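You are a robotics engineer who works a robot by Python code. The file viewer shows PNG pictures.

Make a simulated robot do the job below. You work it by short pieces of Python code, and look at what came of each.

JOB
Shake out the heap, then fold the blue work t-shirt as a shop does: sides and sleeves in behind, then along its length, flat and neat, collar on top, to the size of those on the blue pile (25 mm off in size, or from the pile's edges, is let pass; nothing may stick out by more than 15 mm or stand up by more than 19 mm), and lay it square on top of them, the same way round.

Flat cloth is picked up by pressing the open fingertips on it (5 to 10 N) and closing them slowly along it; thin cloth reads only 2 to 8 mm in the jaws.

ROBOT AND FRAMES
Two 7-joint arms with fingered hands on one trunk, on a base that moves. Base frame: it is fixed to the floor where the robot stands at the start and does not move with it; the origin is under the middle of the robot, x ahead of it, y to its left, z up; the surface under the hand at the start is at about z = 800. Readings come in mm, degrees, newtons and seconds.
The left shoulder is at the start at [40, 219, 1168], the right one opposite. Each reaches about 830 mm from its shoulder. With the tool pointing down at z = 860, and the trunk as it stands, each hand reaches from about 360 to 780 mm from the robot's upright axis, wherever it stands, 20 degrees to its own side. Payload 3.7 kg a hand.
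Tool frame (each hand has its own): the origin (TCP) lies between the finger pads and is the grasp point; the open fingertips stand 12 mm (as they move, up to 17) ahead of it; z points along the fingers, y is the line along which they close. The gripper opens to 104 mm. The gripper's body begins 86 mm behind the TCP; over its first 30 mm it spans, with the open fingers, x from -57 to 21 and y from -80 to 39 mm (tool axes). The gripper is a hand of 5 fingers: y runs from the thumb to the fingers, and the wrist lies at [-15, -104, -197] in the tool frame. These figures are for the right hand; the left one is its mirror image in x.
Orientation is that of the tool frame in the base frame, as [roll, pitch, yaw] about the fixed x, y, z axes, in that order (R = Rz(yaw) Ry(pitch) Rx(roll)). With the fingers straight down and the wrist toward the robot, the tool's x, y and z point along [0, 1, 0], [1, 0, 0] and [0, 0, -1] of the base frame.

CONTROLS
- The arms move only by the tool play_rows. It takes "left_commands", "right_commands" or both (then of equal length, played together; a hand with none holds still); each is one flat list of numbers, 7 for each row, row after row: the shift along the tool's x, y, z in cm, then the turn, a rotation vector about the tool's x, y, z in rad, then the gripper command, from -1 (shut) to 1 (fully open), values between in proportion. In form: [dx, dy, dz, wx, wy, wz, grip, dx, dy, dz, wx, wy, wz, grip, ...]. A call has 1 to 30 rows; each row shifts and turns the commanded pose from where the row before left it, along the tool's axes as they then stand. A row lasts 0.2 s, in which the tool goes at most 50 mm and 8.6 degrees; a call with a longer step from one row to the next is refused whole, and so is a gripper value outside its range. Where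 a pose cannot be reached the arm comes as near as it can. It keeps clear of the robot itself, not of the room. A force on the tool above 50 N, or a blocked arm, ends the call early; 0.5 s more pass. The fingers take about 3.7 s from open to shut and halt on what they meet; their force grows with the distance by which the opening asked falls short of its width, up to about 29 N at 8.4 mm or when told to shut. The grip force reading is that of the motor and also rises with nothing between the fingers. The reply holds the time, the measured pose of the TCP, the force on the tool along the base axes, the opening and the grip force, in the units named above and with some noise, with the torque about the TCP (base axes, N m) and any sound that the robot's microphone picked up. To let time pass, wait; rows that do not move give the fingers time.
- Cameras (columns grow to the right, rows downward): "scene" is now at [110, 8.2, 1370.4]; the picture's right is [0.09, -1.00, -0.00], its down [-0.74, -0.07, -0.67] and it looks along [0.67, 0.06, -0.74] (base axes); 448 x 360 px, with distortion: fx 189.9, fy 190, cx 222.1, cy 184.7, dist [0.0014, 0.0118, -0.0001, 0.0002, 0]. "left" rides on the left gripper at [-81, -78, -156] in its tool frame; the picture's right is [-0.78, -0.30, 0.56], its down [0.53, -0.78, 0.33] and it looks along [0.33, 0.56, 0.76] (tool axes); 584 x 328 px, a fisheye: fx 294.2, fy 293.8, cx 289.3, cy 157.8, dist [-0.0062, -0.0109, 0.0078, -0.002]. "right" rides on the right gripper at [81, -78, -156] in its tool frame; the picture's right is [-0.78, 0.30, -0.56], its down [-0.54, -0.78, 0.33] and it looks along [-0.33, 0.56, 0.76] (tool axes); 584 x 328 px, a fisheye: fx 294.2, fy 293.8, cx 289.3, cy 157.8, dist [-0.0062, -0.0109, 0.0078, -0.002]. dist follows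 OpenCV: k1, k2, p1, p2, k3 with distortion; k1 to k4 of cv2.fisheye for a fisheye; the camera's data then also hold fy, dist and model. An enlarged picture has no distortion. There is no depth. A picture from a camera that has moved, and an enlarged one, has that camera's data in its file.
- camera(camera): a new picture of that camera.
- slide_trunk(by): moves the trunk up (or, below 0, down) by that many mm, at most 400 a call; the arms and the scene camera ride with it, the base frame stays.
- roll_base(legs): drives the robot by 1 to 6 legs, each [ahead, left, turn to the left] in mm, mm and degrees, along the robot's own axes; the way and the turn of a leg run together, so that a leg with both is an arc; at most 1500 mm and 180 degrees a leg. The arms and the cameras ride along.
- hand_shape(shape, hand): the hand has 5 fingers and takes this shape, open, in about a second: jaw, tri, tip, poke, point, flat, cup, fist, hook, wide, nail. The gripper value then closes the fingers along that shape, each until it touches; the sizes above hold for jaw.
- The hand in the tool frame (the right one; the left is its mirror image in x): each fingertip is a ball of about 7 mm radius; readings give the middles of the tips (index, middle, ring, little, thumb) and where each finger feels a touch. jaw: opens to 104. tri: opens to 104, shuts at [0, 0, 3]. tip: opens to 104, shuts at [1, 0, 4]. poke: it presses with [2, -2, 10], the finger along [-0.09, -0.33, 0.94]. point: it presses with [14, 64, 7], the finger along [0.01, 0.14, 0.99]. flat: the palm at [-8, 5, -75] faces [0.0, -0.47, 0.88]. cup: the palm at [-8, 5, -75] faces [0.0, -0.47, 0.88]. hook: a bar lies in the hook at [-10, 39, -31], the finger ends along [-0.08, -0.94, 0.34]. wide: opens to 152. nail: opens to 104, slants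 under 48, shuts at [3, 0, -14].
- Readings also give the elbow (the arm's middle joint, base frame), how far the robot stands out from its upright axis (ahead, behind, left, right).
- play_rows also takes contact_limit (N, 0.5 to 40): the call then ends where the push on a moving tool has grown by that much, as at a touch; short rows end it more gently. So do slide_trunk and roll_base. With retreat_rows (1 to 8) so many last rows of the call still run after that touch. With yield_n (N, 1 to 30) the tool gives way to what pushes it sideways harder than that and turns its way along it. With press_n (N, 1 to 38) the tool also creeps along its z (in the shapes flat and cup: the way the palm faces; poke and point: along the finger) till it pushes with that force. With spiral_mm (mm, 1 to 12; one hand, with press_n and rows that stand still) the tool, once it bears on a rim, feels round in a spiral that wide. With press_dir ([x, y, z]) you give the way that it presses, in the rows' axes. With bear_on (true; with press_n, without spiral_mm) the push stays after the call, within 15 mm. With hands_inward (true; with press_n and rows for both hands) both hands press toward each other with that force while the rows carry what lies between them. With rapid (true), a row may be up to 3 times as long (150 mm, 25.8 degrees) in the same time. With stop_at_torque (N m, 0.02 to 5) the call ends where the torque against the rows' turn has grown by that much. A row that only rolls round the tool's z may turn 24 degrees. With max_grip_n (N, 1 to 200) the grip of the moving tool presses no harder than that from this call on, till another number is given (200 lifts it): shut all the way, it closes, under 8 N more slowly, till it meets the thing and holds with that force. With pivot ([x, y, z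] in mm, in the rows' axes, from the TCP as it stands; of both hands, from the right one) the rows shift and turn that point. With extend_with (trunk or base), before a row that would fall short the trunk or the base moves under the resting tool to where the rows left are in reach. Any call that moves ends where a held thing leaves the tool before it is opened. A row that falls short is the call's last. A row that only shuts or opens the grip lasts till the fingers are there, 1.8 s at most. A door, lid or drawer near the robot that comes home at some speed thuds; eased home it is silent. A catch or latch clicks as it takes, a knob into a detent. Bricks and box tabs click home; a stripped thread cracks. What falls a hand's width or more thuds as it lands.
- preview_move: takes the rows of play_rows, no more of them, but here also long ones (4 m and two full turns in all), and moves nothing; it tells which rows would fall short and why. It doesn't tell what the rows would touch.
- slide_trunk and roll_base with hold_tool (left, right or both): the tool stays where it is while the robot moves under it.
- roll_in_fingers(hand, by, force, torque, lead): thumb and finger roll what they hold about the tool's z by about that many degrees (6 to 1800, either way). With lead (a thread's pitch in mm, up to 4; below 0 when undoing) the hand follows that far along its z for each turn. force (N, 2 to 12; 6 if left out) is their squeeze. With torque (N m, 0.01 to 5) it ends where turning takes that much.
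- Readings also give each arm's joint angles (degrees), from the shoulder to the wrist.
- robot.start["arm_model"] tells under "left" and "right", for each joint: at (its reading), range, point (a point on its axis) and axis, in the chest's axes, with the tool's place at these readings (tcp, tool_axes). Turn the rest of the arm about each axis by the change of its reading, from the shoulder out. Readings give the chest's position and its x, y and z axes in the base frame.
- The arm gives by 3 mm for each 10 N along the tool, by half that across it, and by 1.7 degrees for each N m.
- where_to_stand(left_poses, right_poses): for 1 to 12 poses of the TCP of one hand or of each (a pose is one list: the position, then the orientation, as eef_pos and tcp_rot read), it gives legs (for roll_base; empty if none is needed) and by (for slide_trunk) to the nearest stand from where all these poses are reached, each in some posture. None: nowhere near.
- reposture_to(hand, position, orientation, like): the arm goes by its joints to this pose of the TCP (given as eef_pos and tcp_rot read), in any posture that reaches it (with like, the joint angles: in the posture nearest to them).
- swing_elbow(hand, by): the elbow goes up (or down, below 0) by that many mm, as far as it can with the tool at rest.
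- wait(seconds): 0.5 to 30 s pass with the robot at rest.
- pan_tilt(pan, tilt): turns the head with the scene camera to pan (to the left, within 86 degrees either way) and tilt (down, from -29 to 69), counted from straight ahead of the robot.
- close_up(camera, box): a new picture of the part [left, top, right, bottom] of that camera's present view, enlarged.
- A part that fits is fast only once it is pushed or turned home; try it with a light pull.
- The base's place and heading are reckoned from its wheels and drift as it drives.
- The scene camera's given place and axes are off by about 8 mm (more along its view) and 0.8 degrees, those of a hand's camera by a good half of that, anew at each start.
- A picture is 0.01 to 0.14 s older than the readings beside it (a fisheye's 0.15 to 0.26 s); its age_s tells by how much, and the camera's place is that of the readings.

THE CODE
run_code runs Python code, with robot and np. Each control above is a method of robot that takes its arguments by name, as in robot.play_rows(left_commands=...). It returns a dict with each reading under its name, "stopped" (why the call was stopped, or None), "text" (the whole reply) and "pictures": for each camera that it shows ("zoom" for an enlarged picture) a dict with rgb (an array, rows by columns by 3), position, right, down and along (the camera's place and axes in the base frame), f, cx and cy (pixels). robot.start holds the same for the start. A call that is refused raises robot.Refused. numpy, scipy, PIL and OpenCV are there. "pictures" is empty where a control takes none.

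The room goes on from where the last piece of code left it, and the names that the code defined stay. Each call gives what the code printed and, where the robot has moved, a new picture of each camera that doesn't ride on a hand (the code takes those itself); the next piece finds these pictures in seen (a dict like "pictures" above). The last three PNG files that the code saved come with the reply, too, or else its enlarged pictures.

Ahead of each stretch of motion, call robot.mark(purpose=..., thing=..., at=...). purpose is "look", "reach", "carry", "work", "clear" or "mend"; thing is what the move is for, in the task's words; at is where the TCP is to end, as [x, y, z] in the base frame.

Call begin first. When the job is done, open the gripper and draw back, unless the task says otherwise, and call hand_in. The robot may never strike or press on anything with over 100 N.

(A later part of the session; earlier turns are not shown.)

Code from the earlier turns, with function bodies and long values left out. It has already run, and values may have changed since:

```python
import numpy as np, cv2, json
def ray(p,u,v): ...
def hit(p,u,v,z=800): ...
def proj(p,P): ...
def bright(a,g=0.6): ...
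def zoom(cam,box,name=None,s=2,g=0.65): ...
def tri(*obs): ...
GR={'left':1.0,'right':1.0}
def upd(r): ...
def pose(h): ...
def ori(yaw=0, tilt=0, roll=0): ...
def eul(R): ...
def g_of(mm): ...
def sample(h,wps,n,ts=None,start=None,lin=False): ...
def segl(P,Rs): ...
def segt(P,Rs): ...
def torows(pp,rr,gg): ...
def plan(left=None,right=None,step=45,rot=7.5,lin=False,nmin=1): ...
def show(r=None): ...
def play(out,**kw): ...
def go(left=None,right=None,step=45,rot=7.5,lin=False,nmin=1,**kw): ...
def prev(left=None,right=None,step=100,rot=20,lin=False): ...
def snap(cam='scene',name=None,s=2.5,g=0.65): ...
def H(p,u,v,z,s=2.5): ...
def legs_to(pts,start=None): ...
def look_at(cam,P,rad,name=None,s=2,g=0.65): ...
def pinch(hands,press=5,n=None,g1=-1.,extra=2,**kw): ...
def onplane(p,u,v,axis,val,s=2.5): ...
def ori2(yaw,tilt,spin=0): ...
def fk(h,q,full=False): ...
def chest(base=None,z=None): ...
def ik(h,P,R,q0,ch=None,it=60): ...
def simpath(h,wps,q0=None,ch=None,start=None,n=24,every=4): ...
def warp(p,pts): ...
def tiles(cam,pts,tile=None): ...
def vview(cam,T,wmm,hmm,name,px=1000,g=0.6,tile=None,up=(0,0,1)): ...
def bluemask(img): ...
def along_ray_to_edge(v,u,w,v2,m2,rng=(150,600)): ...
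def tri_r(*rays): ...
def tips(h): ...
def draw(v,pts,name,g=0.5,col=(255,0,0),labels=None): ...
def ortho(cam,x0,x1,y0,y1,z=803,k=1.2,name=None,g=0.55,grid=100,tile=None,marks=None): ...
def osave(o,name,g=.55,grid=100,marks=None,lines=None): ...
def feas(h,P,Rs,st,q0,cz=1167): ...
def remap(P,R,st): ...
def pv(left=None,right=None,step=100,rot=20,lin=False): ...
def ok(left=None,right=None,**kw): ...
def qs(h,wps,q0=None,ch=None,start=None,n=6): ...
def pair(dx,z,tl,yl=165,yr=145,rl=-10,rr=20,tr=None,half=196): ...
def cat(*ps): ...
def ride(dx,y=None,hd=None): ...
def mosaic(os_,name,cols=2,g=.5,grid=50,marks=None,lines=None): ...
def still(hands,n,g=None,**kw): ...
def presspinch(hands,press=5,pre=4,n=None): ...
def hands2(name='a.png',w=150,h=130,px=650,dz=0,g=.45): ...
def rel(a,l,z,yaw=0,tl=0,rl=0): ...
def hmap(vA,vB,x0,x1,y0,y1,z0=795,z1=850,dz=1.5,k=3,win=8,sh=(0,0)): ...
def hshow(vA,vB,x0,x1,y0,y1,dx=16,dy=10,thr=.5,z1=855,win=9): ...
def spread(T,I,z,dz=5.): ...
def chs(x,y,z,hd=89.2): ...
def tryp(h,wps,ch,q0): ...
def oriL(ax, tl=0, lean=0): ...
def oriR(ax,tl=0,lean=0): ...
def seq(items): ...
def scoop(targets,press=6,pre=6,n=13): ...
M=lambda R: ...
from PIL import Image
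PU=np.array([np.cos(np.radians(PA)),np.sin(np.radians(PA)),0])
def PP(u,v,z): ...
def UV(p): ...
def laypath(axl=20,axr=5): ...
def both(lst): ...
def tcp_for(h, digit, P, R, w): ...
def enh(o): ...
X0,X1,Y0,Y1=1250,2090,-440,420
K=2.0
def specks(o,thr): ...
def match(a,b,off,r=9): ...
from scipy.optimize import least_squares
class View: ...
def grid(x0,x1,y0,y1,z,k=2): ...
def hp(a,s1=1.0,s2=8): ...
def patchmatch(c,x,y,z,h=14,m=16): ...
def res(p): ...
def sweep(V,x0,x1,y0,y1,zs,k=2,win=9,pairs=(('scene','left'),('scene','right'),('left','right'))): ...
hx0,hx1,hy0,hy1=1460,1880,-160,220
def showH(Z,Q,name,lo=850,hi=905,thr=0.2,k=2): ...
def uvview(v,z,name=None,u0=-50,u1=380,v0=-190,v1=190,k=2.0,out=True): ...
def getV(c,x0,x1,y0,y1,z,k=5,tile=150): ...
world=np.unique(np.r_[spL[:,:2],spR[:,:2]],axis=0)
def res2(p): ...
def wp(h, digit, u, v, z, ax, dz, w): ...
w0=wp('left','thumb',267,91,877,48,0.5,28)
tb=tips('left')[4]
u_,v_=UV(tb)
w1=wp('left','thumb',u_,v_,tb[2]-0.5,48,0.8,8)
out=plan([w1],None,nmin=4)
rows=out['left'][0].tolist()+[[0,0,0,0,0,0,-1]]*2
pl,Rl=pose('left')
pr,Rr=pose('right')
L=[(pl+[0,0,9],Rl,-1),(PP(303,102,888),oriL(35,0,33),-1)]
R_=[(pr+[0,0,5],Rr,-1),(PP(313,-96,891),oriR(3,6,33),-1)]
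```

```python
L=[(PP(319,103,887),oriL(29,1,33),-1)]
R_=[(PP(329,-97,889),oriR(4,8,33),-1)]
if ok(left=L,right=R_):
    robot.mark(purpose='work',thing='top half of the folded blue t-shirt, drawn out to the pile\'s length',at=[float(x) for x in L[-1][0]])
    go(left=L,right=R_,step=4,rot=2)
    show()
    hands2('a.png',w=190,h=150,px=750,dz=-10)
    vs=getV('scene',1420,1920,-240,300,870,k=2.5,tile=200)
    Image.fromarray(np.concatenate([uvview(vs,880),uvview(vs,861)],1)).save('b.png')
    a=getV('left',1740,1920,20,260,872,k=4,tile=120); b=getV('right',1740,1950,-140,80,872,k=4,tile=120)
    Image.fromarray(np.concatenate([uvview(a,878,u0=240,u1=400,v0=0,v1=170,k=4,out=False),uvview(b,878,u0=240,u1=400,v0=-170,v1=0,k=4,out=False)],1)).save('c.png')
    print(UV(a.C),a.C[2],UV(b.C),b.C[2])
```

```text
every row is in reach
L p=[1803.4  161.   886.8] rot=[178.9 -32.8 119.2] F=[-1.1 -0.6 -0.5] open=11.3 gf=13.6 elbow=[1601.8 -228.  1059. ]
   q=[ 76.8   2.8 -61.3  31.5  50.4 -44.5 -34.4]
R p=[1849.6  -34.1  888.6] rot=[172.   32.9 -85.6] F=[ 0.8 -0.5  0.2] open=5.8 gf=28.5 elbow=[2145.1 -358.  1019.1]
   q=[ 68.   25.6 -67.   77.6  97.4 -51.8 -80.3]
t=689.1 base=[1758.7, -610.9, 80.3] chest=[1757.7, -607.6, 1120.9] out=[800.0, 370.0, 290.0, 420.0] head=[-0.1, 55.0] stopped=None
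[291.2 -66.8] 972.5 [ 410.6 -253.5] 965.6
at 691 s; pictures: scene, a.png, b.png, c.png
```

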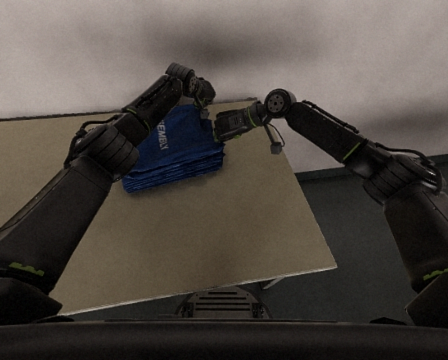

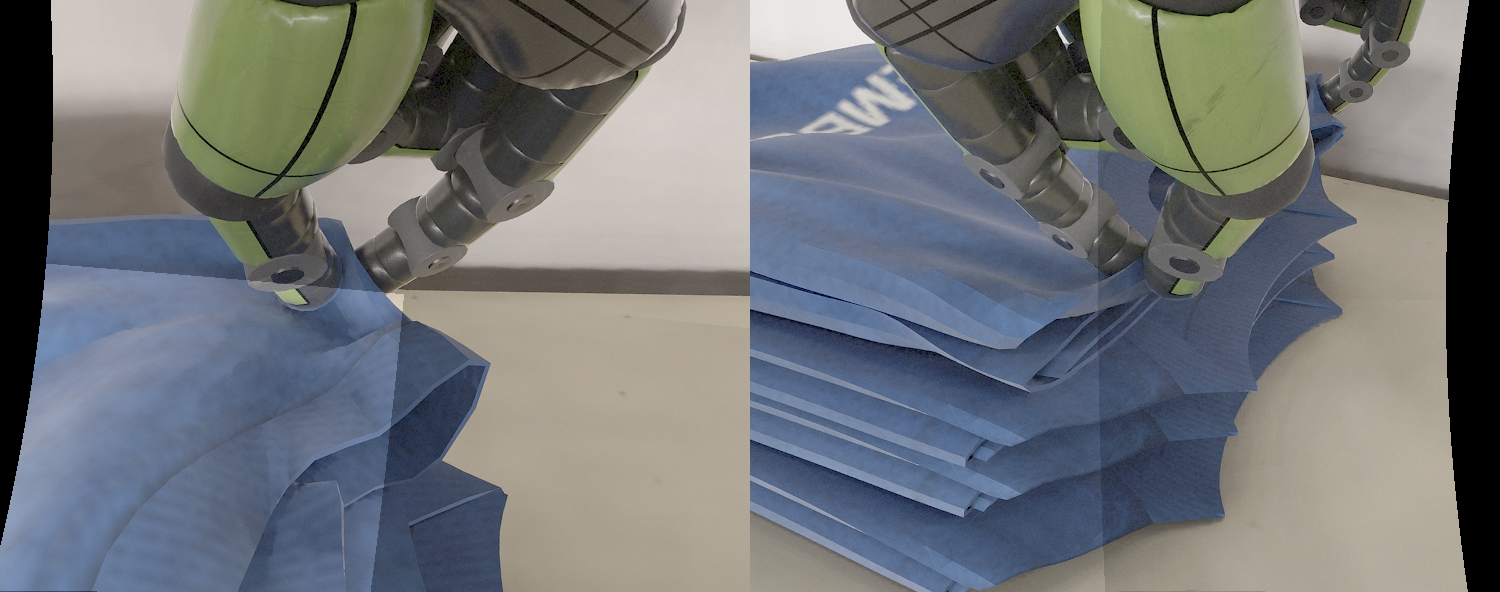

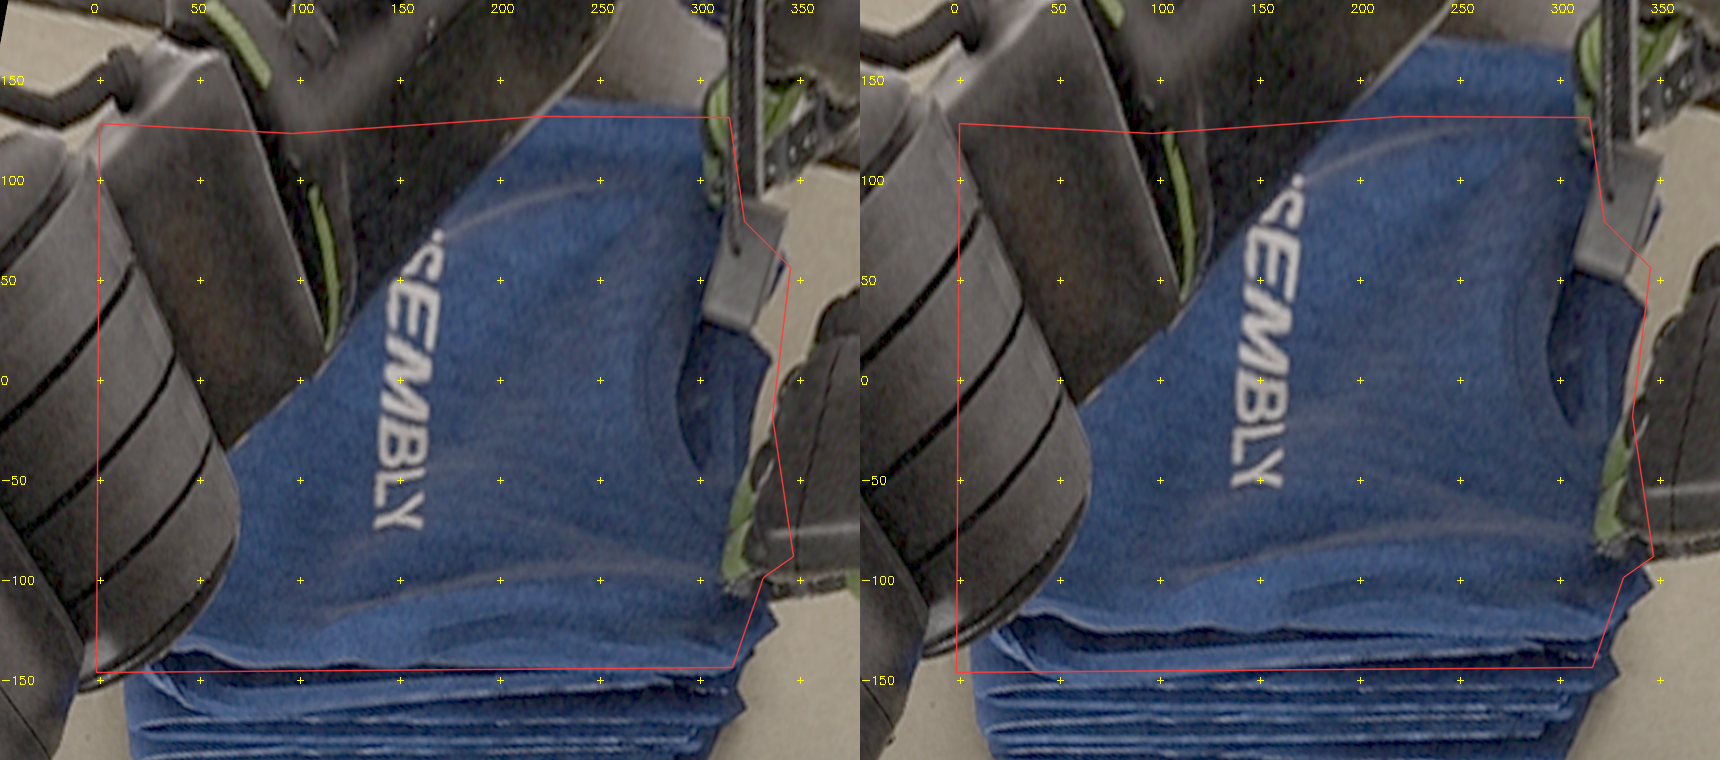

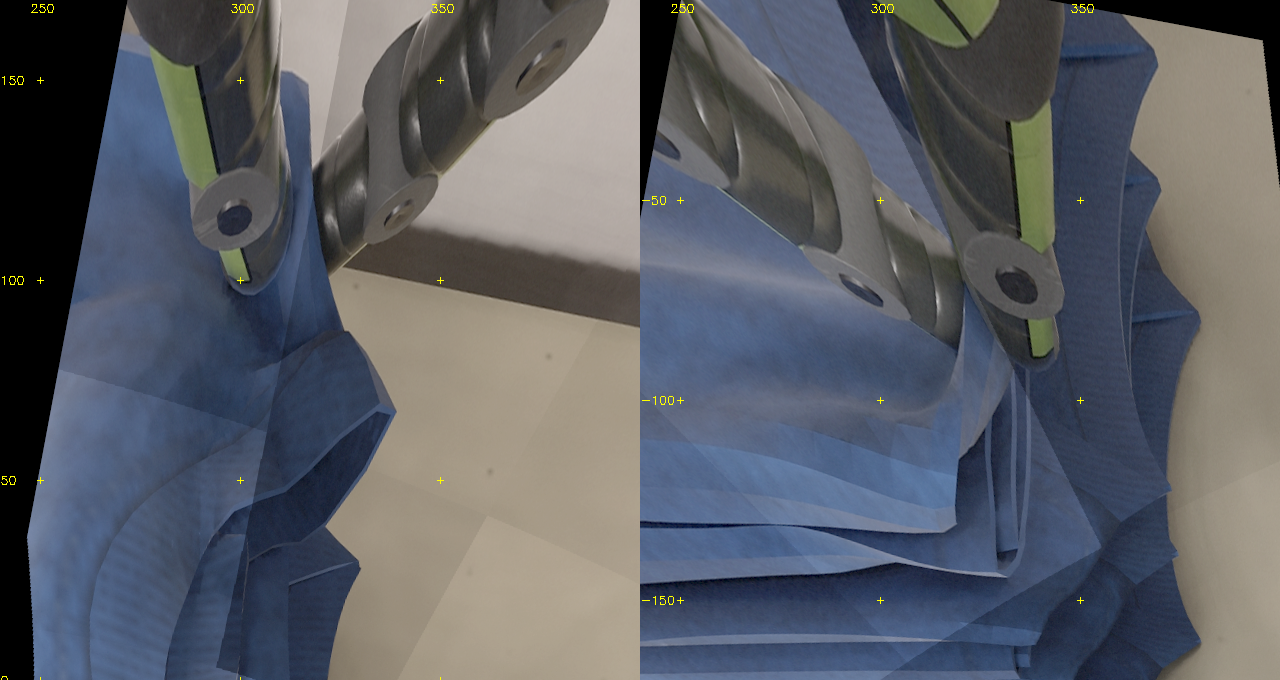

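```python
tL=tips('left')[4]; tR=tips('right')[0]; print(UV(tL),tL[2],UV(tR),tR[2])
uL,vL_=UV(tL); uR,vR_=UV(tR)
Rl1=oriL(27,5,33); Rr1=oriR(4,6,33); Rl2=oriL(27,16,33); Rr2=oriR(4,-3,33)
L=[(tcp_for('left','thumb',PP(uL,vL_,881),Rl1,30),Rl1,g_of(30)),(tcp_for('left','thumb',PP(345,vL_,880),Rl2,34),Rl2,g_of(34))]
R_=[(tcp_for('right','index',PP(uR,vR_,885),Rr1,30),Rr1,g_of(30)),(tcp_for('right','index',PP(358,vR_,883),Rr2,34),Rr2,g_of(34))]
if ok(left=L,right=R_):
    robot.mark(purpose='clear',thing='folded blue t-shirt on the blue pile',at=[float(x) for x in L[-1][0]])
    go(left=L[:1],right=R_[:1],nmin=5,max_grip_n=200)
    show()
    hands2('a.png',w=190,h=150,px=750,dz=-10)
```

```text
[311.  100.1] 885.4844917973011 [323.  -96.9] 885.6510797675863
every row is in reach
L p=[1816.5  164.4  884.4] rot=[175.3 -32.9 117. ] F=[-0.7  0.1 -0.3] open=28.0 gf=0.1 elbow=[1606.  -229.9 1055. ]
   q=[ 75.9   2.  -58.6  29.2  55.5 -40.3 -43. ]
R p=[1866.7  -34.3  886.5] rot=[173.9  32.9 -86.1] F=[ 0.9 -0.2  0.3] open=29.2 gf=0.0 elbow=[2155.  -361.9 1025.1]
   q=[ 68.9  27.8 -68.8  78.8  97.1 -51.  -79.2]
t=692.2 base=[1758.7, -610.9, 80.3] chest=[1757.6, -607.5, 1122.1] out=[810.0, 370.0, 290.0, 430.0] head=[-0.1, 55.0] stopped=None
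at 692 s; pictures: scene, a.png
```

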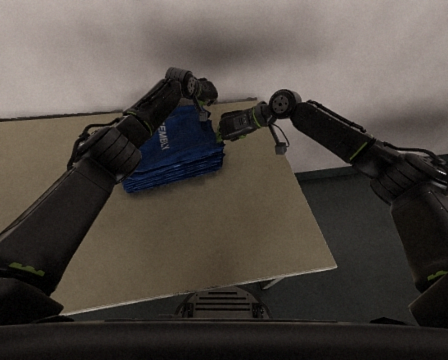

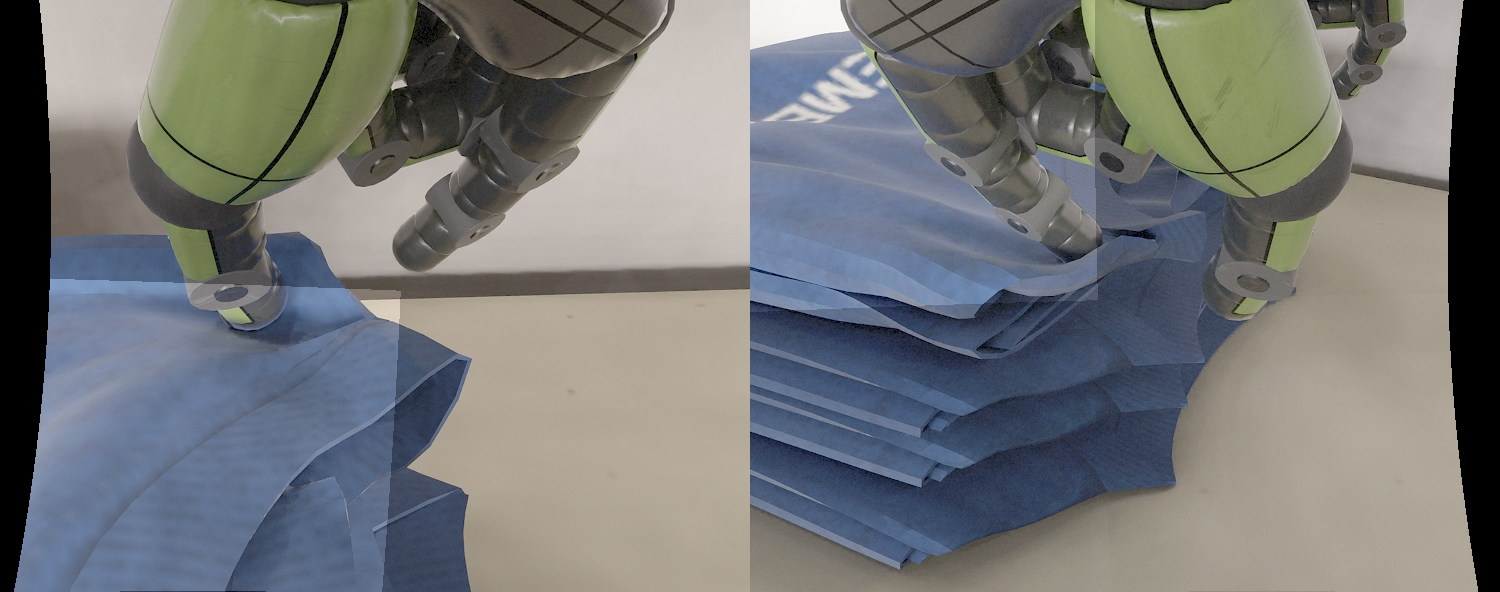

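```python
L2=[(L[1][0]+[3,0,30],Rl2,g_of(40)),(np.array([1780,135,1005.]),oriL(25,10,27),g_of(50)),(np.array([1560,60,1080.]),oriL(22,5,14),g_of(60))]
R2=[(R_[1][0]+[6,-2,25],Rr2,g_of(40)),(np.array([1925,-45,965.]),oriR(2,-2,27),g_of(50)),(np.array([1935,-30,1030.]),oriR(0,0,20),g_of(60))]
if ok(left=L[1:]+L2,right=R_[1:]+R2):
    robot.mark(purpose='clear',thing='folded blue t-shirt on the blue pile',at=[float(x) for x in L2[-1][0]])
    go(left=L[1:],right=R_[1:],step=7,rot=2.5)
    go(left=L2,right=R2,step=30)
    show()
    W5={c:ortho(c,X0,X1,Y0,Y1,z=799,k=K,grid=50,tile=170) for c in ['scene','left','right']}
    V={c:View(W5[c]) for c in W5}
    Image.fromarray(np.concatenate([uvview(V['left'],880),uvview(V['scene'],880)],1)).save('a.png')
    vview('scene',PP(165,-10,860),460,330,'b.png',px=1300)
```

```text
every row is in reach
L p=[1558.8   60.9 1079.3] rot=[174.8 -13.8 111.8] F=[-0.3  0.4  0. ] open=61.2 gf=0.0 elbow=[1391.9 -257.1 1113.1]
   q=[ 85.   41.5 -44.6  61.   85.7 -85.2 -48.2]
R p=[1932.6  -29.6 1030.4] rot=[-179.8   20.1  -90. ] F=[ 1.  -0.2  0.2] open=60.7 gf=0.1 elbow=[2149.1 -340.  1123.9]
   q=[ 89.2  25.8 -66.8  65.6 103.6 -76.7 -67.2]
t=699.0 base=[1758.6, -610.9, 80.3] chest=[1756.2, -607.5, 1119.8] out=[680.0, 370.0, 500.0, 420.0] head=[-0.1, 55.0] stopped=None
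at 699 s; pictures: scene, a.png, b.png
```

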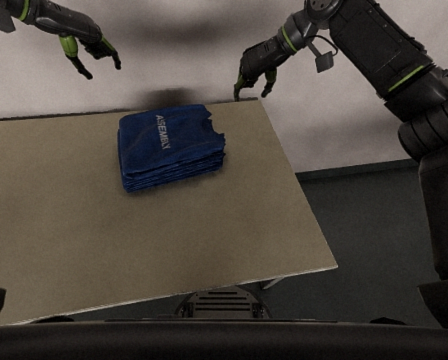

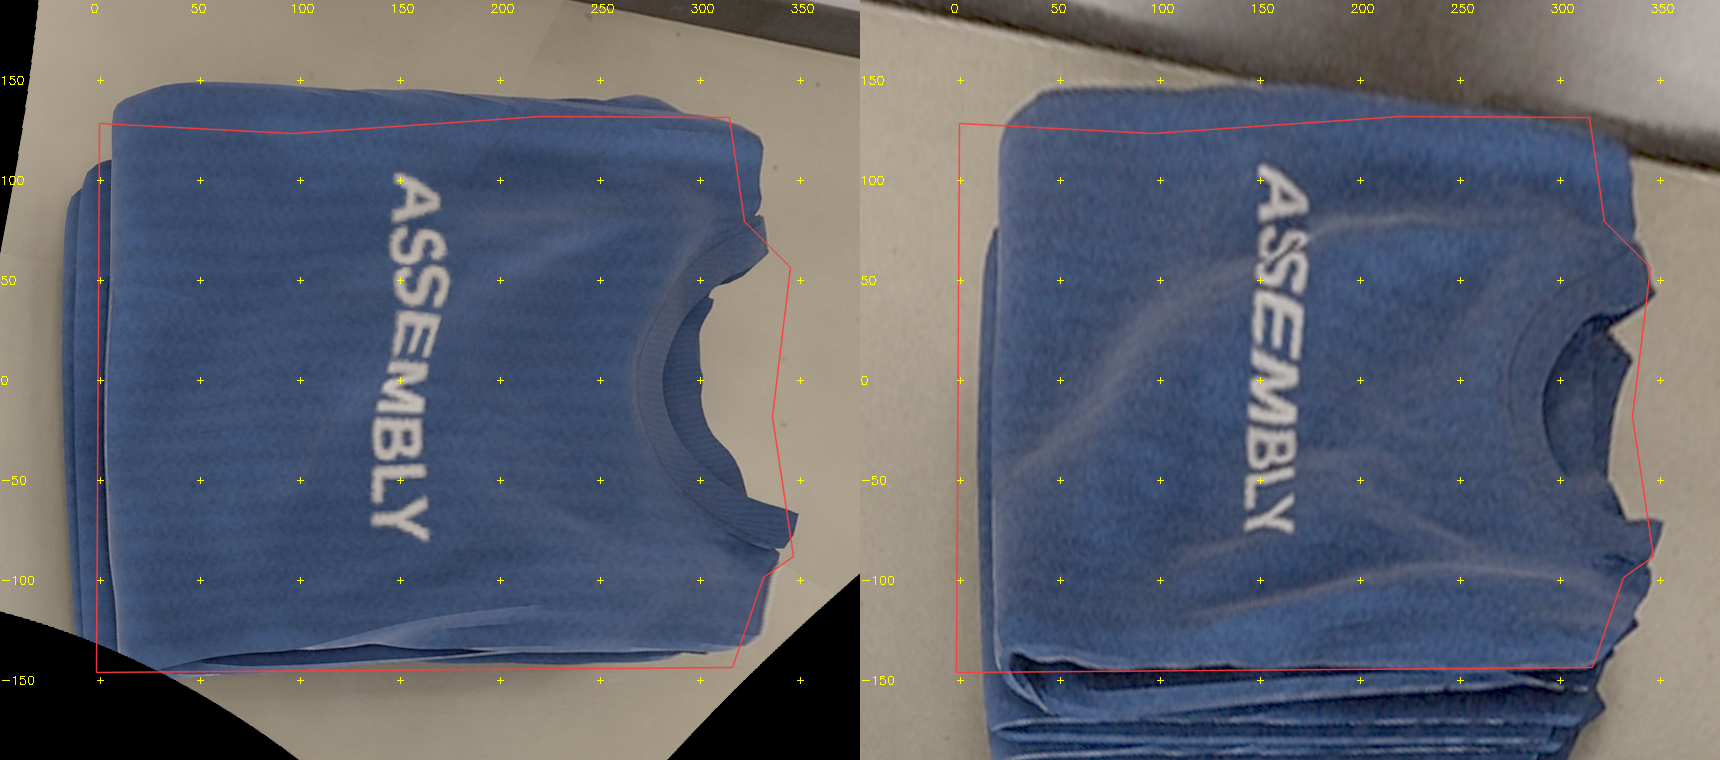

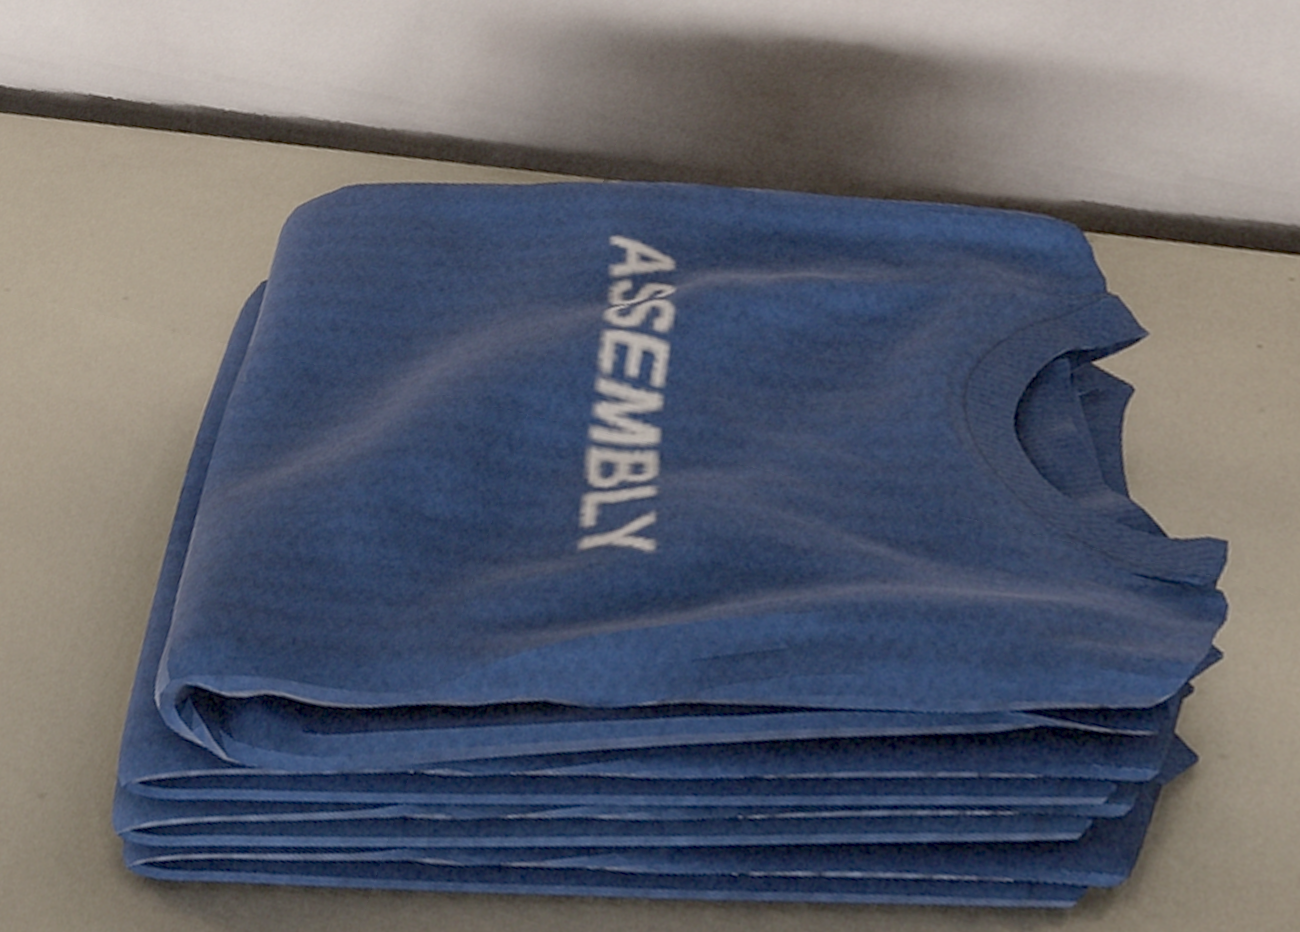

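```python
def register(Wv,pts,offs={'scene':(0,0),'left':(-5,6),'right':(1,13)}):
    global V
    V={c:View(Wv[c]) for c in Wv}
    sp={}
    for c in Wv:
        S=specks(Wv[c],0.03 if c=='scene' else 0.022)
        m=match(np.c_[world,np.ones(len(world))],S,np.array(offs[c]),r=5 if c=='scene' else 9)[:,:4]; sp[c]=m
        f=lambda p: np.r_[p[:3]/1.5,p[3:]/8,((V[c].plane(np.c_[m[:,:2],np.full(len(m),799.)],p[:3]/100,p[3:])-m[:,:2]-m[:,2:])/0.7).ravel()]
        s_=least_squares(f,np.zeros(6),loss='cauchy'); V[c].r=s_.x[:3]/100; V[c].t=s_.x[3:]
        print(c,len(m),s_.x.round(1))
    ob=[]
    for (x,y,z) in pts:
        o={'scene':V['scene'].plane([x,y,z])}
        for c in ['left','right']:
            q,s_=patchmatch(c,x,y,z,m=9)
            if s_>0.68: o[c]=q
        if len(o)>1: ob.append((np.array([x,y,z],float),o))
    def rs(p):
        cal={'scene':(V['scene'].r,V['scene'].t),'left':(p[0:3]/100,p[3:6]),'right':(p[6:9]/100,p[9:12])}
        e=[p[0:3]/1.5,p[6:9]/1.5,p[3:6]/8,p[9:12]/8]
        for c in ['left','right']:
            m=sp[c]; e.append(((V[c].plane(np.c_[m[:,:2],np.full(len(m),799.)],*cal[c])-m[:,:2]-m[:,2:])/0.7).ravel())
        for i,(P,o) in enumerate(ob):
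            for c in o: e.append((V[c].plane(p[12+3*i:15+3*i],*cal[c])-o[c])/1.0)
        return np.concatenate(e)
    s=least_squares(rs,np.r_[V['left'].r*100,V['left'].t,V['right'].r*100,V['right'].t,np.concatenate([o[0] for o in ob])],loss='cauchy')
    print(s.x[:12].round(1),np.percentile(np.abs(s.fun),[50,90,100]),[len(o[1]) for o in ob]); print(s.x[12:].reshape(-1,3))
    V['left'].r=s.x[0:3]/100;V['left'].t=s.x[3:6];V['right'].r=s.x[6:9]/100;V['right'].t=s.x[9:12]
register(W5,[tuple(PP(u,v,885)) for u,v in [(160,88),(160,65),(159,42),(156,20),(154,-5),(152,-28),(152,-50),(152,-70)]])
Z,Q=sweep(V,hx0,hx1,hy0,hy1,np.arange(852,912,1.5))
showH(Z,Q,'a.png')
F={}
for c,(x0,x1,y0,y1) in [('scene',(1740,1920,-150,240)),('left',(1720,1930,-120,240)),('right',(1720,1920,-140,250))]:
    F[c]=getV(c,x0,x1,y0,y1,865,k=4,tile=100); F[c].r=V[c].r; F[c].t=V[c].t
Image.fromarray(np.concatenate([uvview(F[c],865,u0=250,u1=385,v0=-175,v1=165,k=3.6,out=False) for c in F],1)).save('b.png')
Image.fromarray(np.concatenate([uvview(V['left'],878),uvview(V['left'],848)],1)).save('c.png')
for c in F: print(c,UV(F[c].C+F[c].t),(F[c].C+F[c].t)[2])
```

```text
scene 15 [-0.   0.2  0.  -1.2  0.  -0.8]
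left 9 [ 0.3  0.2  0.6  8.5  1.1 -5.6]
right 15 [ 0.8 -0.3  0.9 -4.  -6.6 -5.2]
[ 0.1  0.4  0.5  8.2  0.2 -6.6  0.6  0.2  0.9 -5.8 -7.2 -5.1] [ 0.2  0.7 12.4] [3, 3, 2, 3, 3]
[[1649.7  112.6  888. ]
 [1653.4   93.7  885.5]
 [1658.8   60.6  893. ]
 [1661.     8.9  878.9]
 [1665.2  -12.9  878.7]]
scene [ 165.2 -551.2] 1310.6083285927073
left [  1.6 -82. ] 1196.962906061824
right [ 456.3 -256. ] 1144.3962925718647
at 699 s; pictures: a.png, b.png, c.png
```

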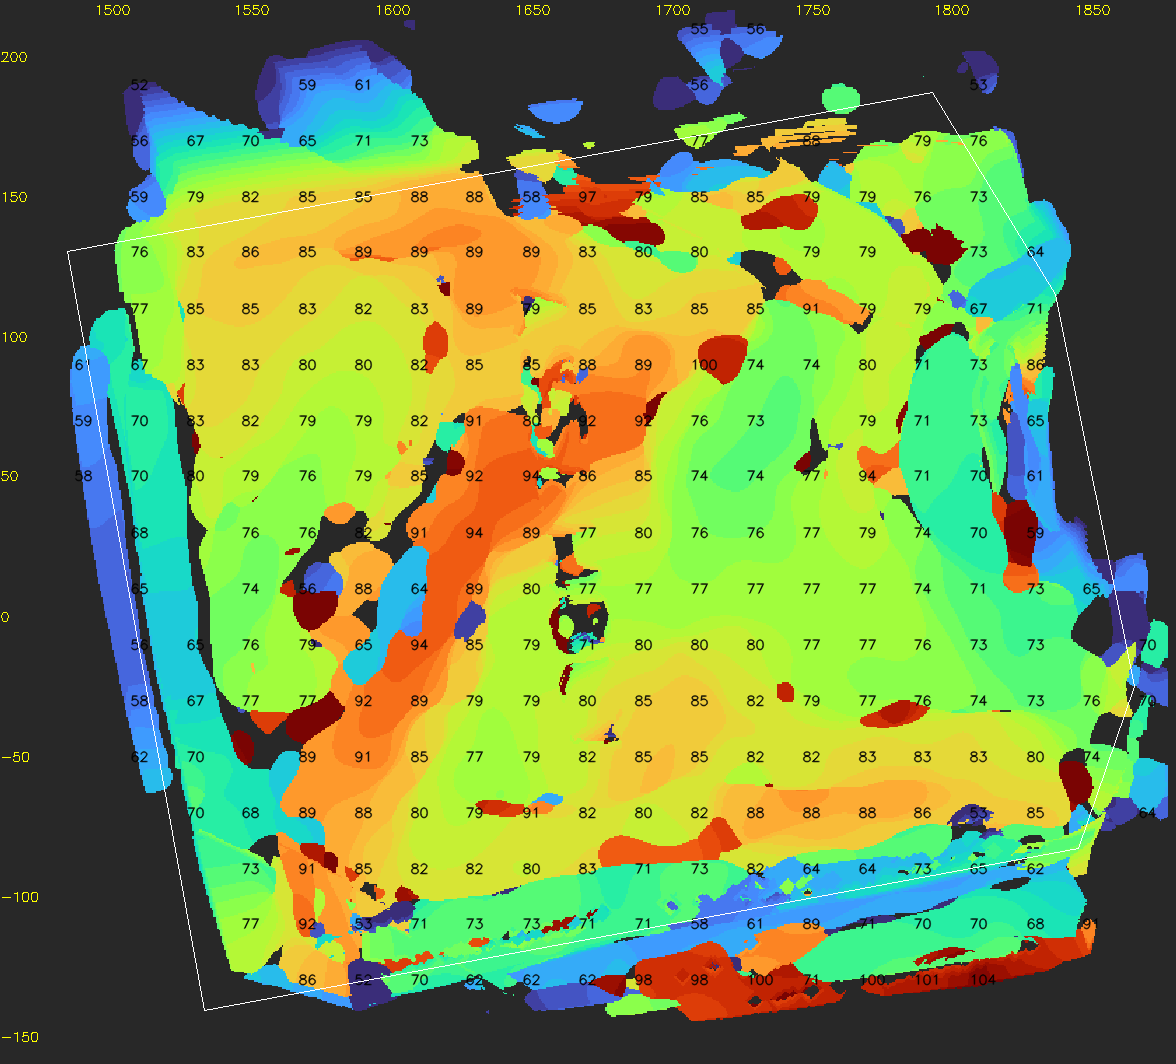

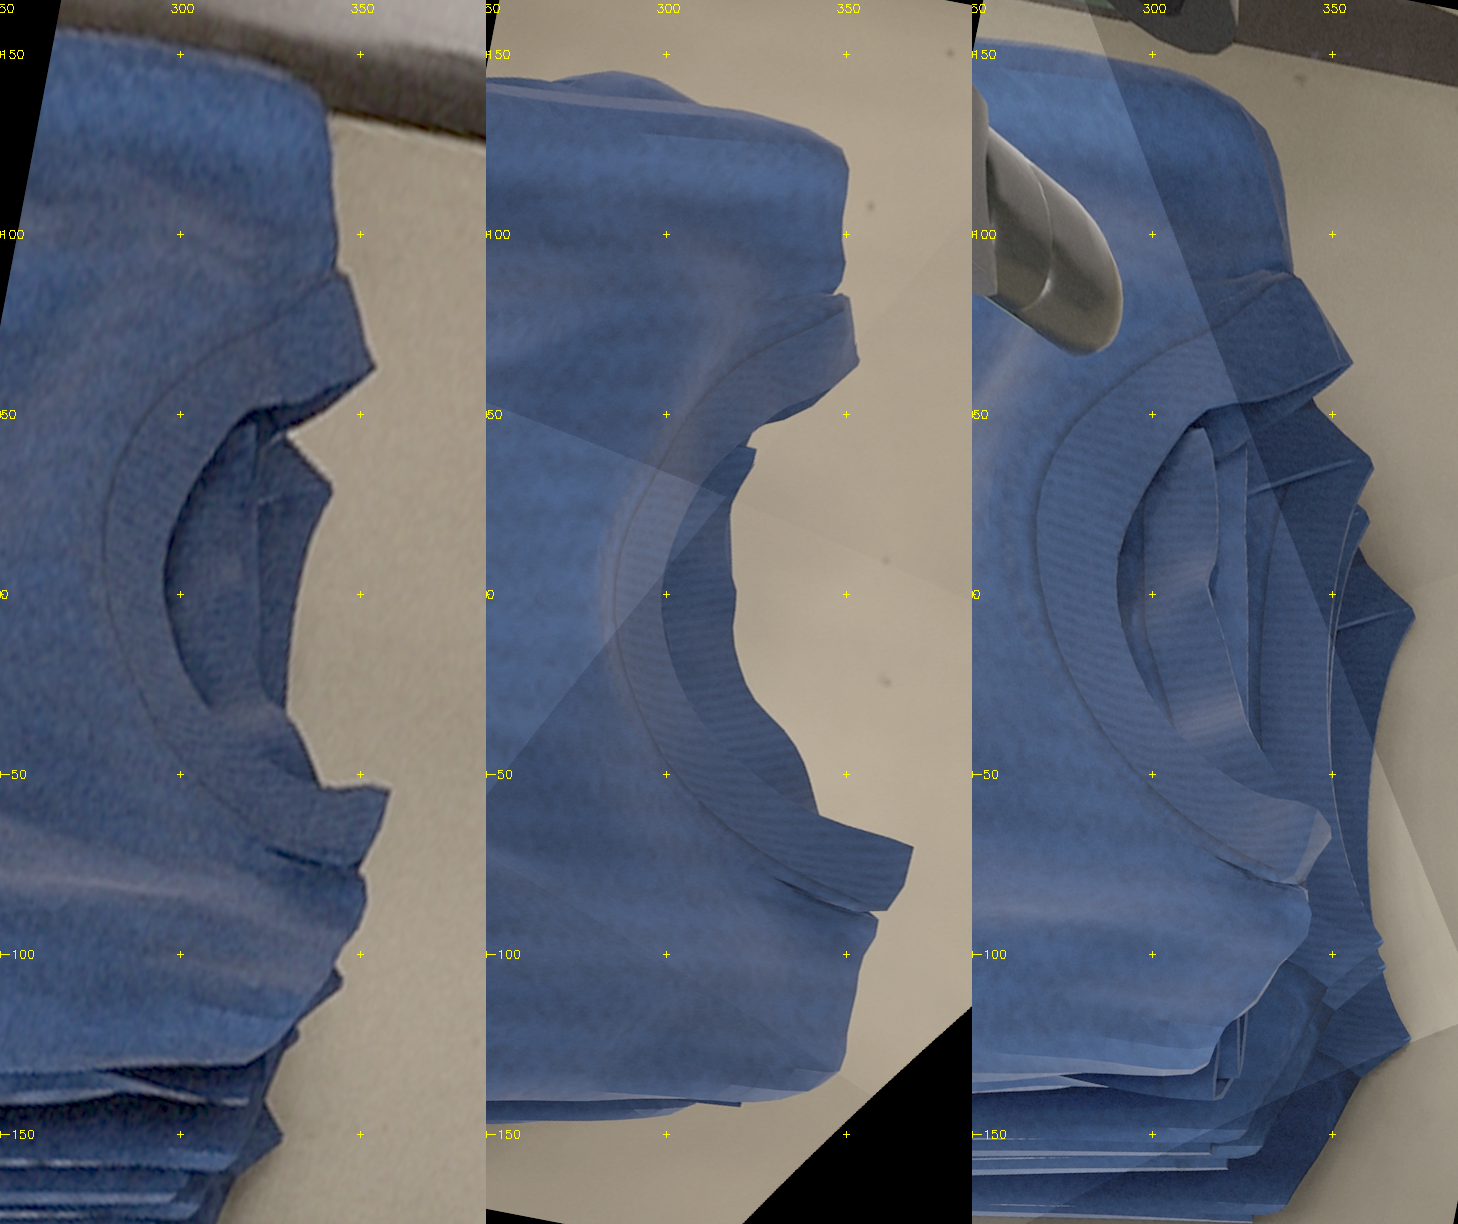

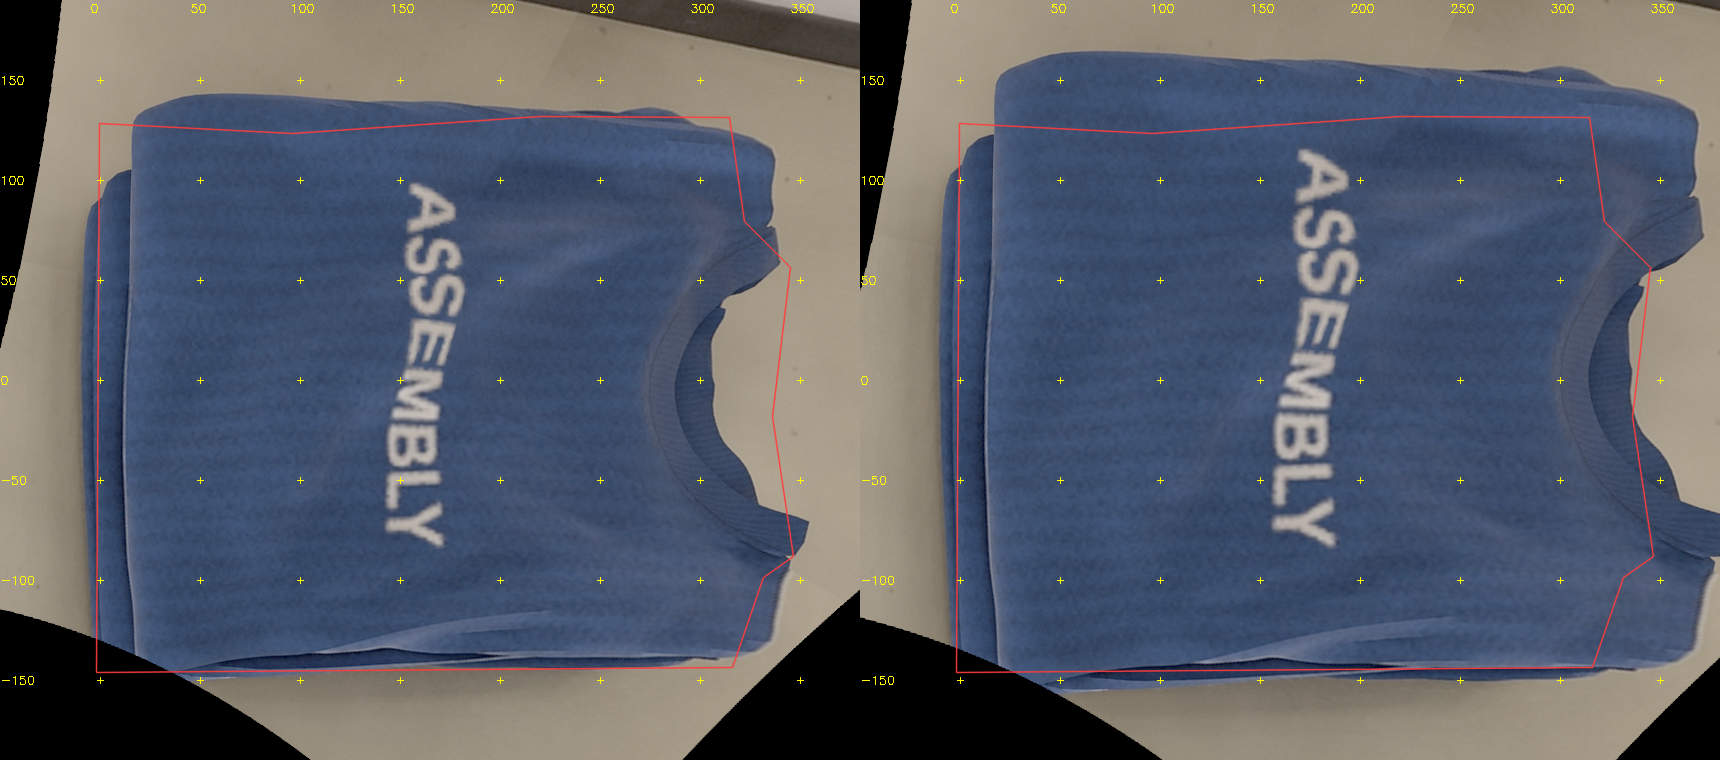

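```python
Rn=oriL(100.6,0,0)
Ps=PP(46,12,880)
L=[(np.array([1552,35,985.]),oriL(70,3,7),g_of(85)),(Ps+[0,0,28],Rn,g_of(98)),(Ps,Rn,g_of(98))]
print(ok(left=L+[(Ps-PU*14-[0,0,5],Rn,g_of(98))]))
print(qs('left',L))
```

```text
every row is in reach
True
['[72, 50, -52, 89, 57, -78, 18] e0 elb[1353, -288, 1064]', '[64, 48, -54, 93, 42, -85, 54] e0 elb[1362, -292, 1030]', '[61, 48, -55, 92, 40, -82, 56] e0 elb[1361, -296, 1020]']
at 699 s; pictures: scene
```

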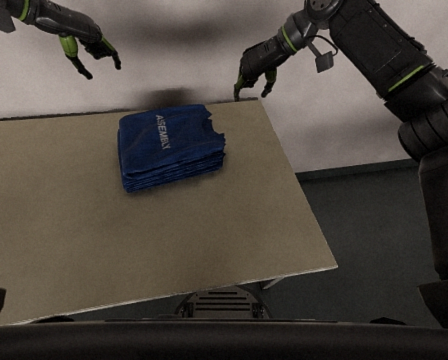

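```python
robot.mark(purpose='reach',thing='wrinkle on the folded blue t-shirt',at=[float(x) for x in Ps])
go(left=L[:2],step=30,rot=7)
go(left=L[2:],step=10)
show(); print([(UV(t),t[2].round(1)) for t in tips('left')[[0,4]]])
vview('left',pose('left')[0]+[20,0,-5],300,170,'a.png',px=1200)
vview('scene',PP(100,0,870),330,260,'b.png',px=1000)
```

```text
L p=[1551.    21.7  880.3] rot=[-179.9   -0.5 -169.3] F=[0.  0.7 0.9] open=94.3 gf=0.0 elbow=[1364.  -297.  1017.2]
   q=[ 59.8  47.1 -53.3  92.7  39.1 -82.9  55.1]
R p=[1932.4  -30.4 1030.4] rot=[-179.8   20.1  -90. ] F=[ 1.1 -0.2  0.3] open=60.7 gf=0.1 elbow=[2149.  -340.1 1125. ]
   q=[ 89.1  25.9 -66.8  65.8 103.5 -76.6 -67.1]
t=703.6 base=[1758.7, -610.9, 80.3] chest=[1756.2, -607.9, 1121.2] out=[650.0, 370.0, 520.0, 420.0] head=[-0.1, 55.0] stopped=None
[(array([46.6, 65.7]), np.float64(875.9)), (array([ 46.5, -44.4]), np.float64(878.1))]
at 709 s; pictures: scene, a.png, b.png
```

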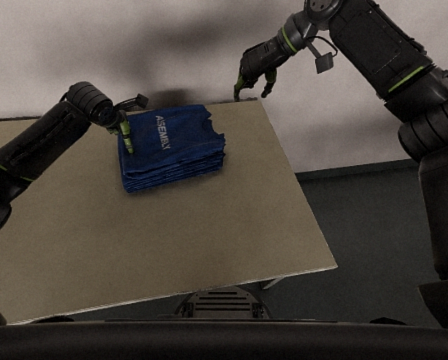

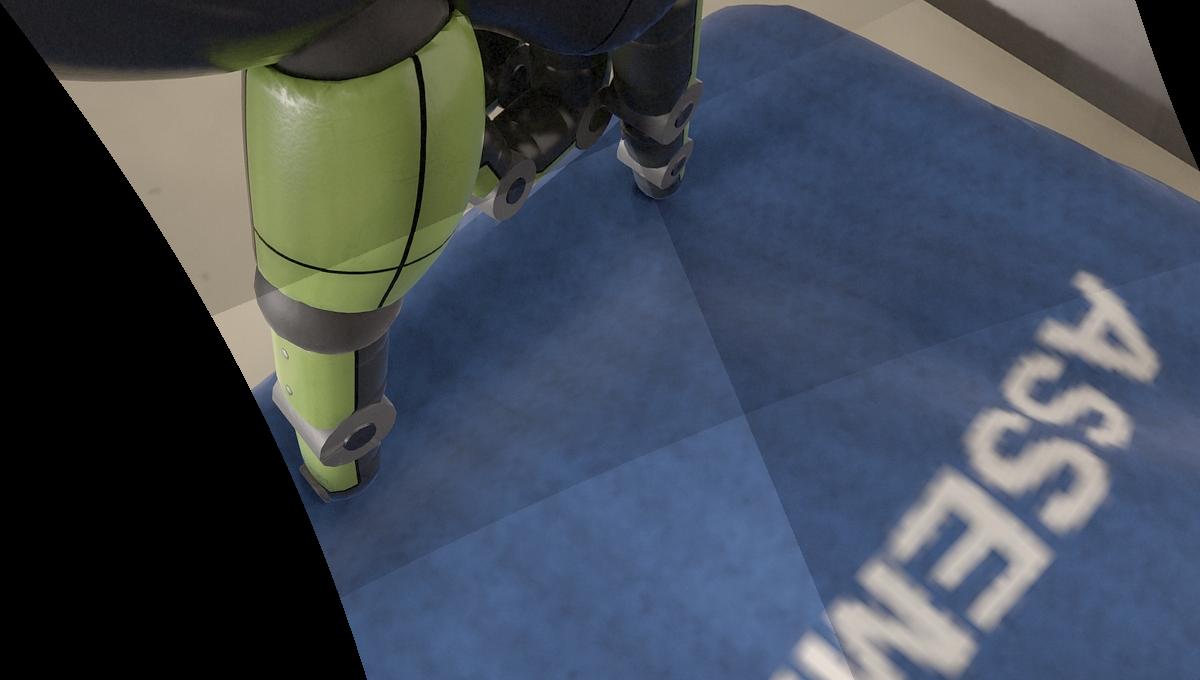

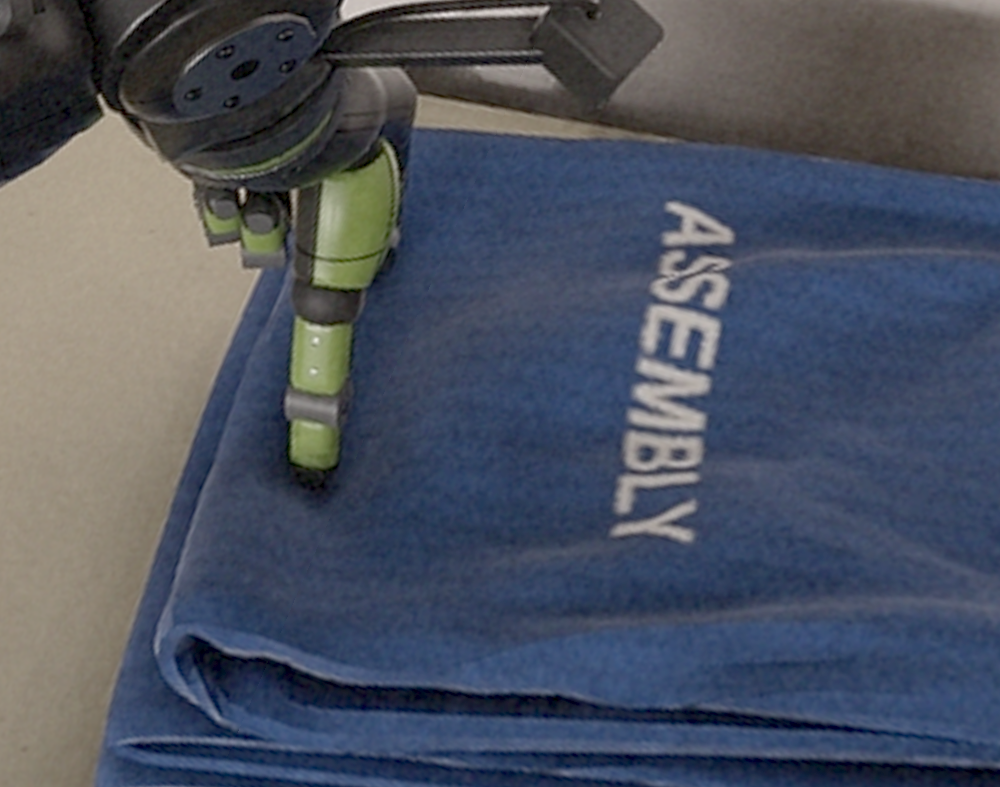

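```python
pl,Rl=pose('left')
Rn2=oriL(100.6,1.0,0)
o1_=plan([(pl+[0,0,-1],Rn2,g_of(98))],None,nmin=3)['left'][0]
st=Rn2.inv().apply(-PU*13/6)/10
rows=o1_.tolist()+[[*st,0,0,0,g_of(98)]]*6
robot.mark(purpose='work',thing='wrinkle on the folded blue t-shirt',at=[float(x) for x in pl-PU*13])
r=upd(robot.play_rows(left_commands=[float(x) for q_ in rows for x in q_],press_n=2.5))
show(); print([(UV(t),t[2].round(1)) for t in tips('left')[[0,4]]])
vview('scene',PP(150,0,870),420,300,'b.png',px=1200)
vview('right',PP(150,0,880),380,220,'a.png',px=1200)
```

```text
L p=[1539.3   19.4  877.4] rot=[ 179.     0.1 -169.7] F=[1.3 0.1 2. ] open=89.8 gf=0.0 elbow=[1352.  -307.1 1015.8]
   q=[ 58.   49.5 -52.5  94.2  39.2 -80.4  54.9]
R p=[1932.6  -30.7 1030.4] rot=[-179.8   20.1  -90. ] F=[ 1.2 -0.5  0.4] open=60.7 gf=0.0 elbow=[2149.  -340.1 1125. ]
   q=[ 89.1  25.9 -66.8  65.8 103.5 -76.6 -67.1]
t=711.2 base=[1758.7, -610.9, 80.3] chest=[1756.4, -608.2, 1121.2] out=[640.0, 370.0, 530.0, 420.0] head=[-0.1, 55.0] stopped=None
[(array([34.6, 60.3]), np.float64(873.3)), (array([ 34.3, -42.2]), np.float64(874.0))]
at 717 s; pictures: scene, b.png, a.png
```

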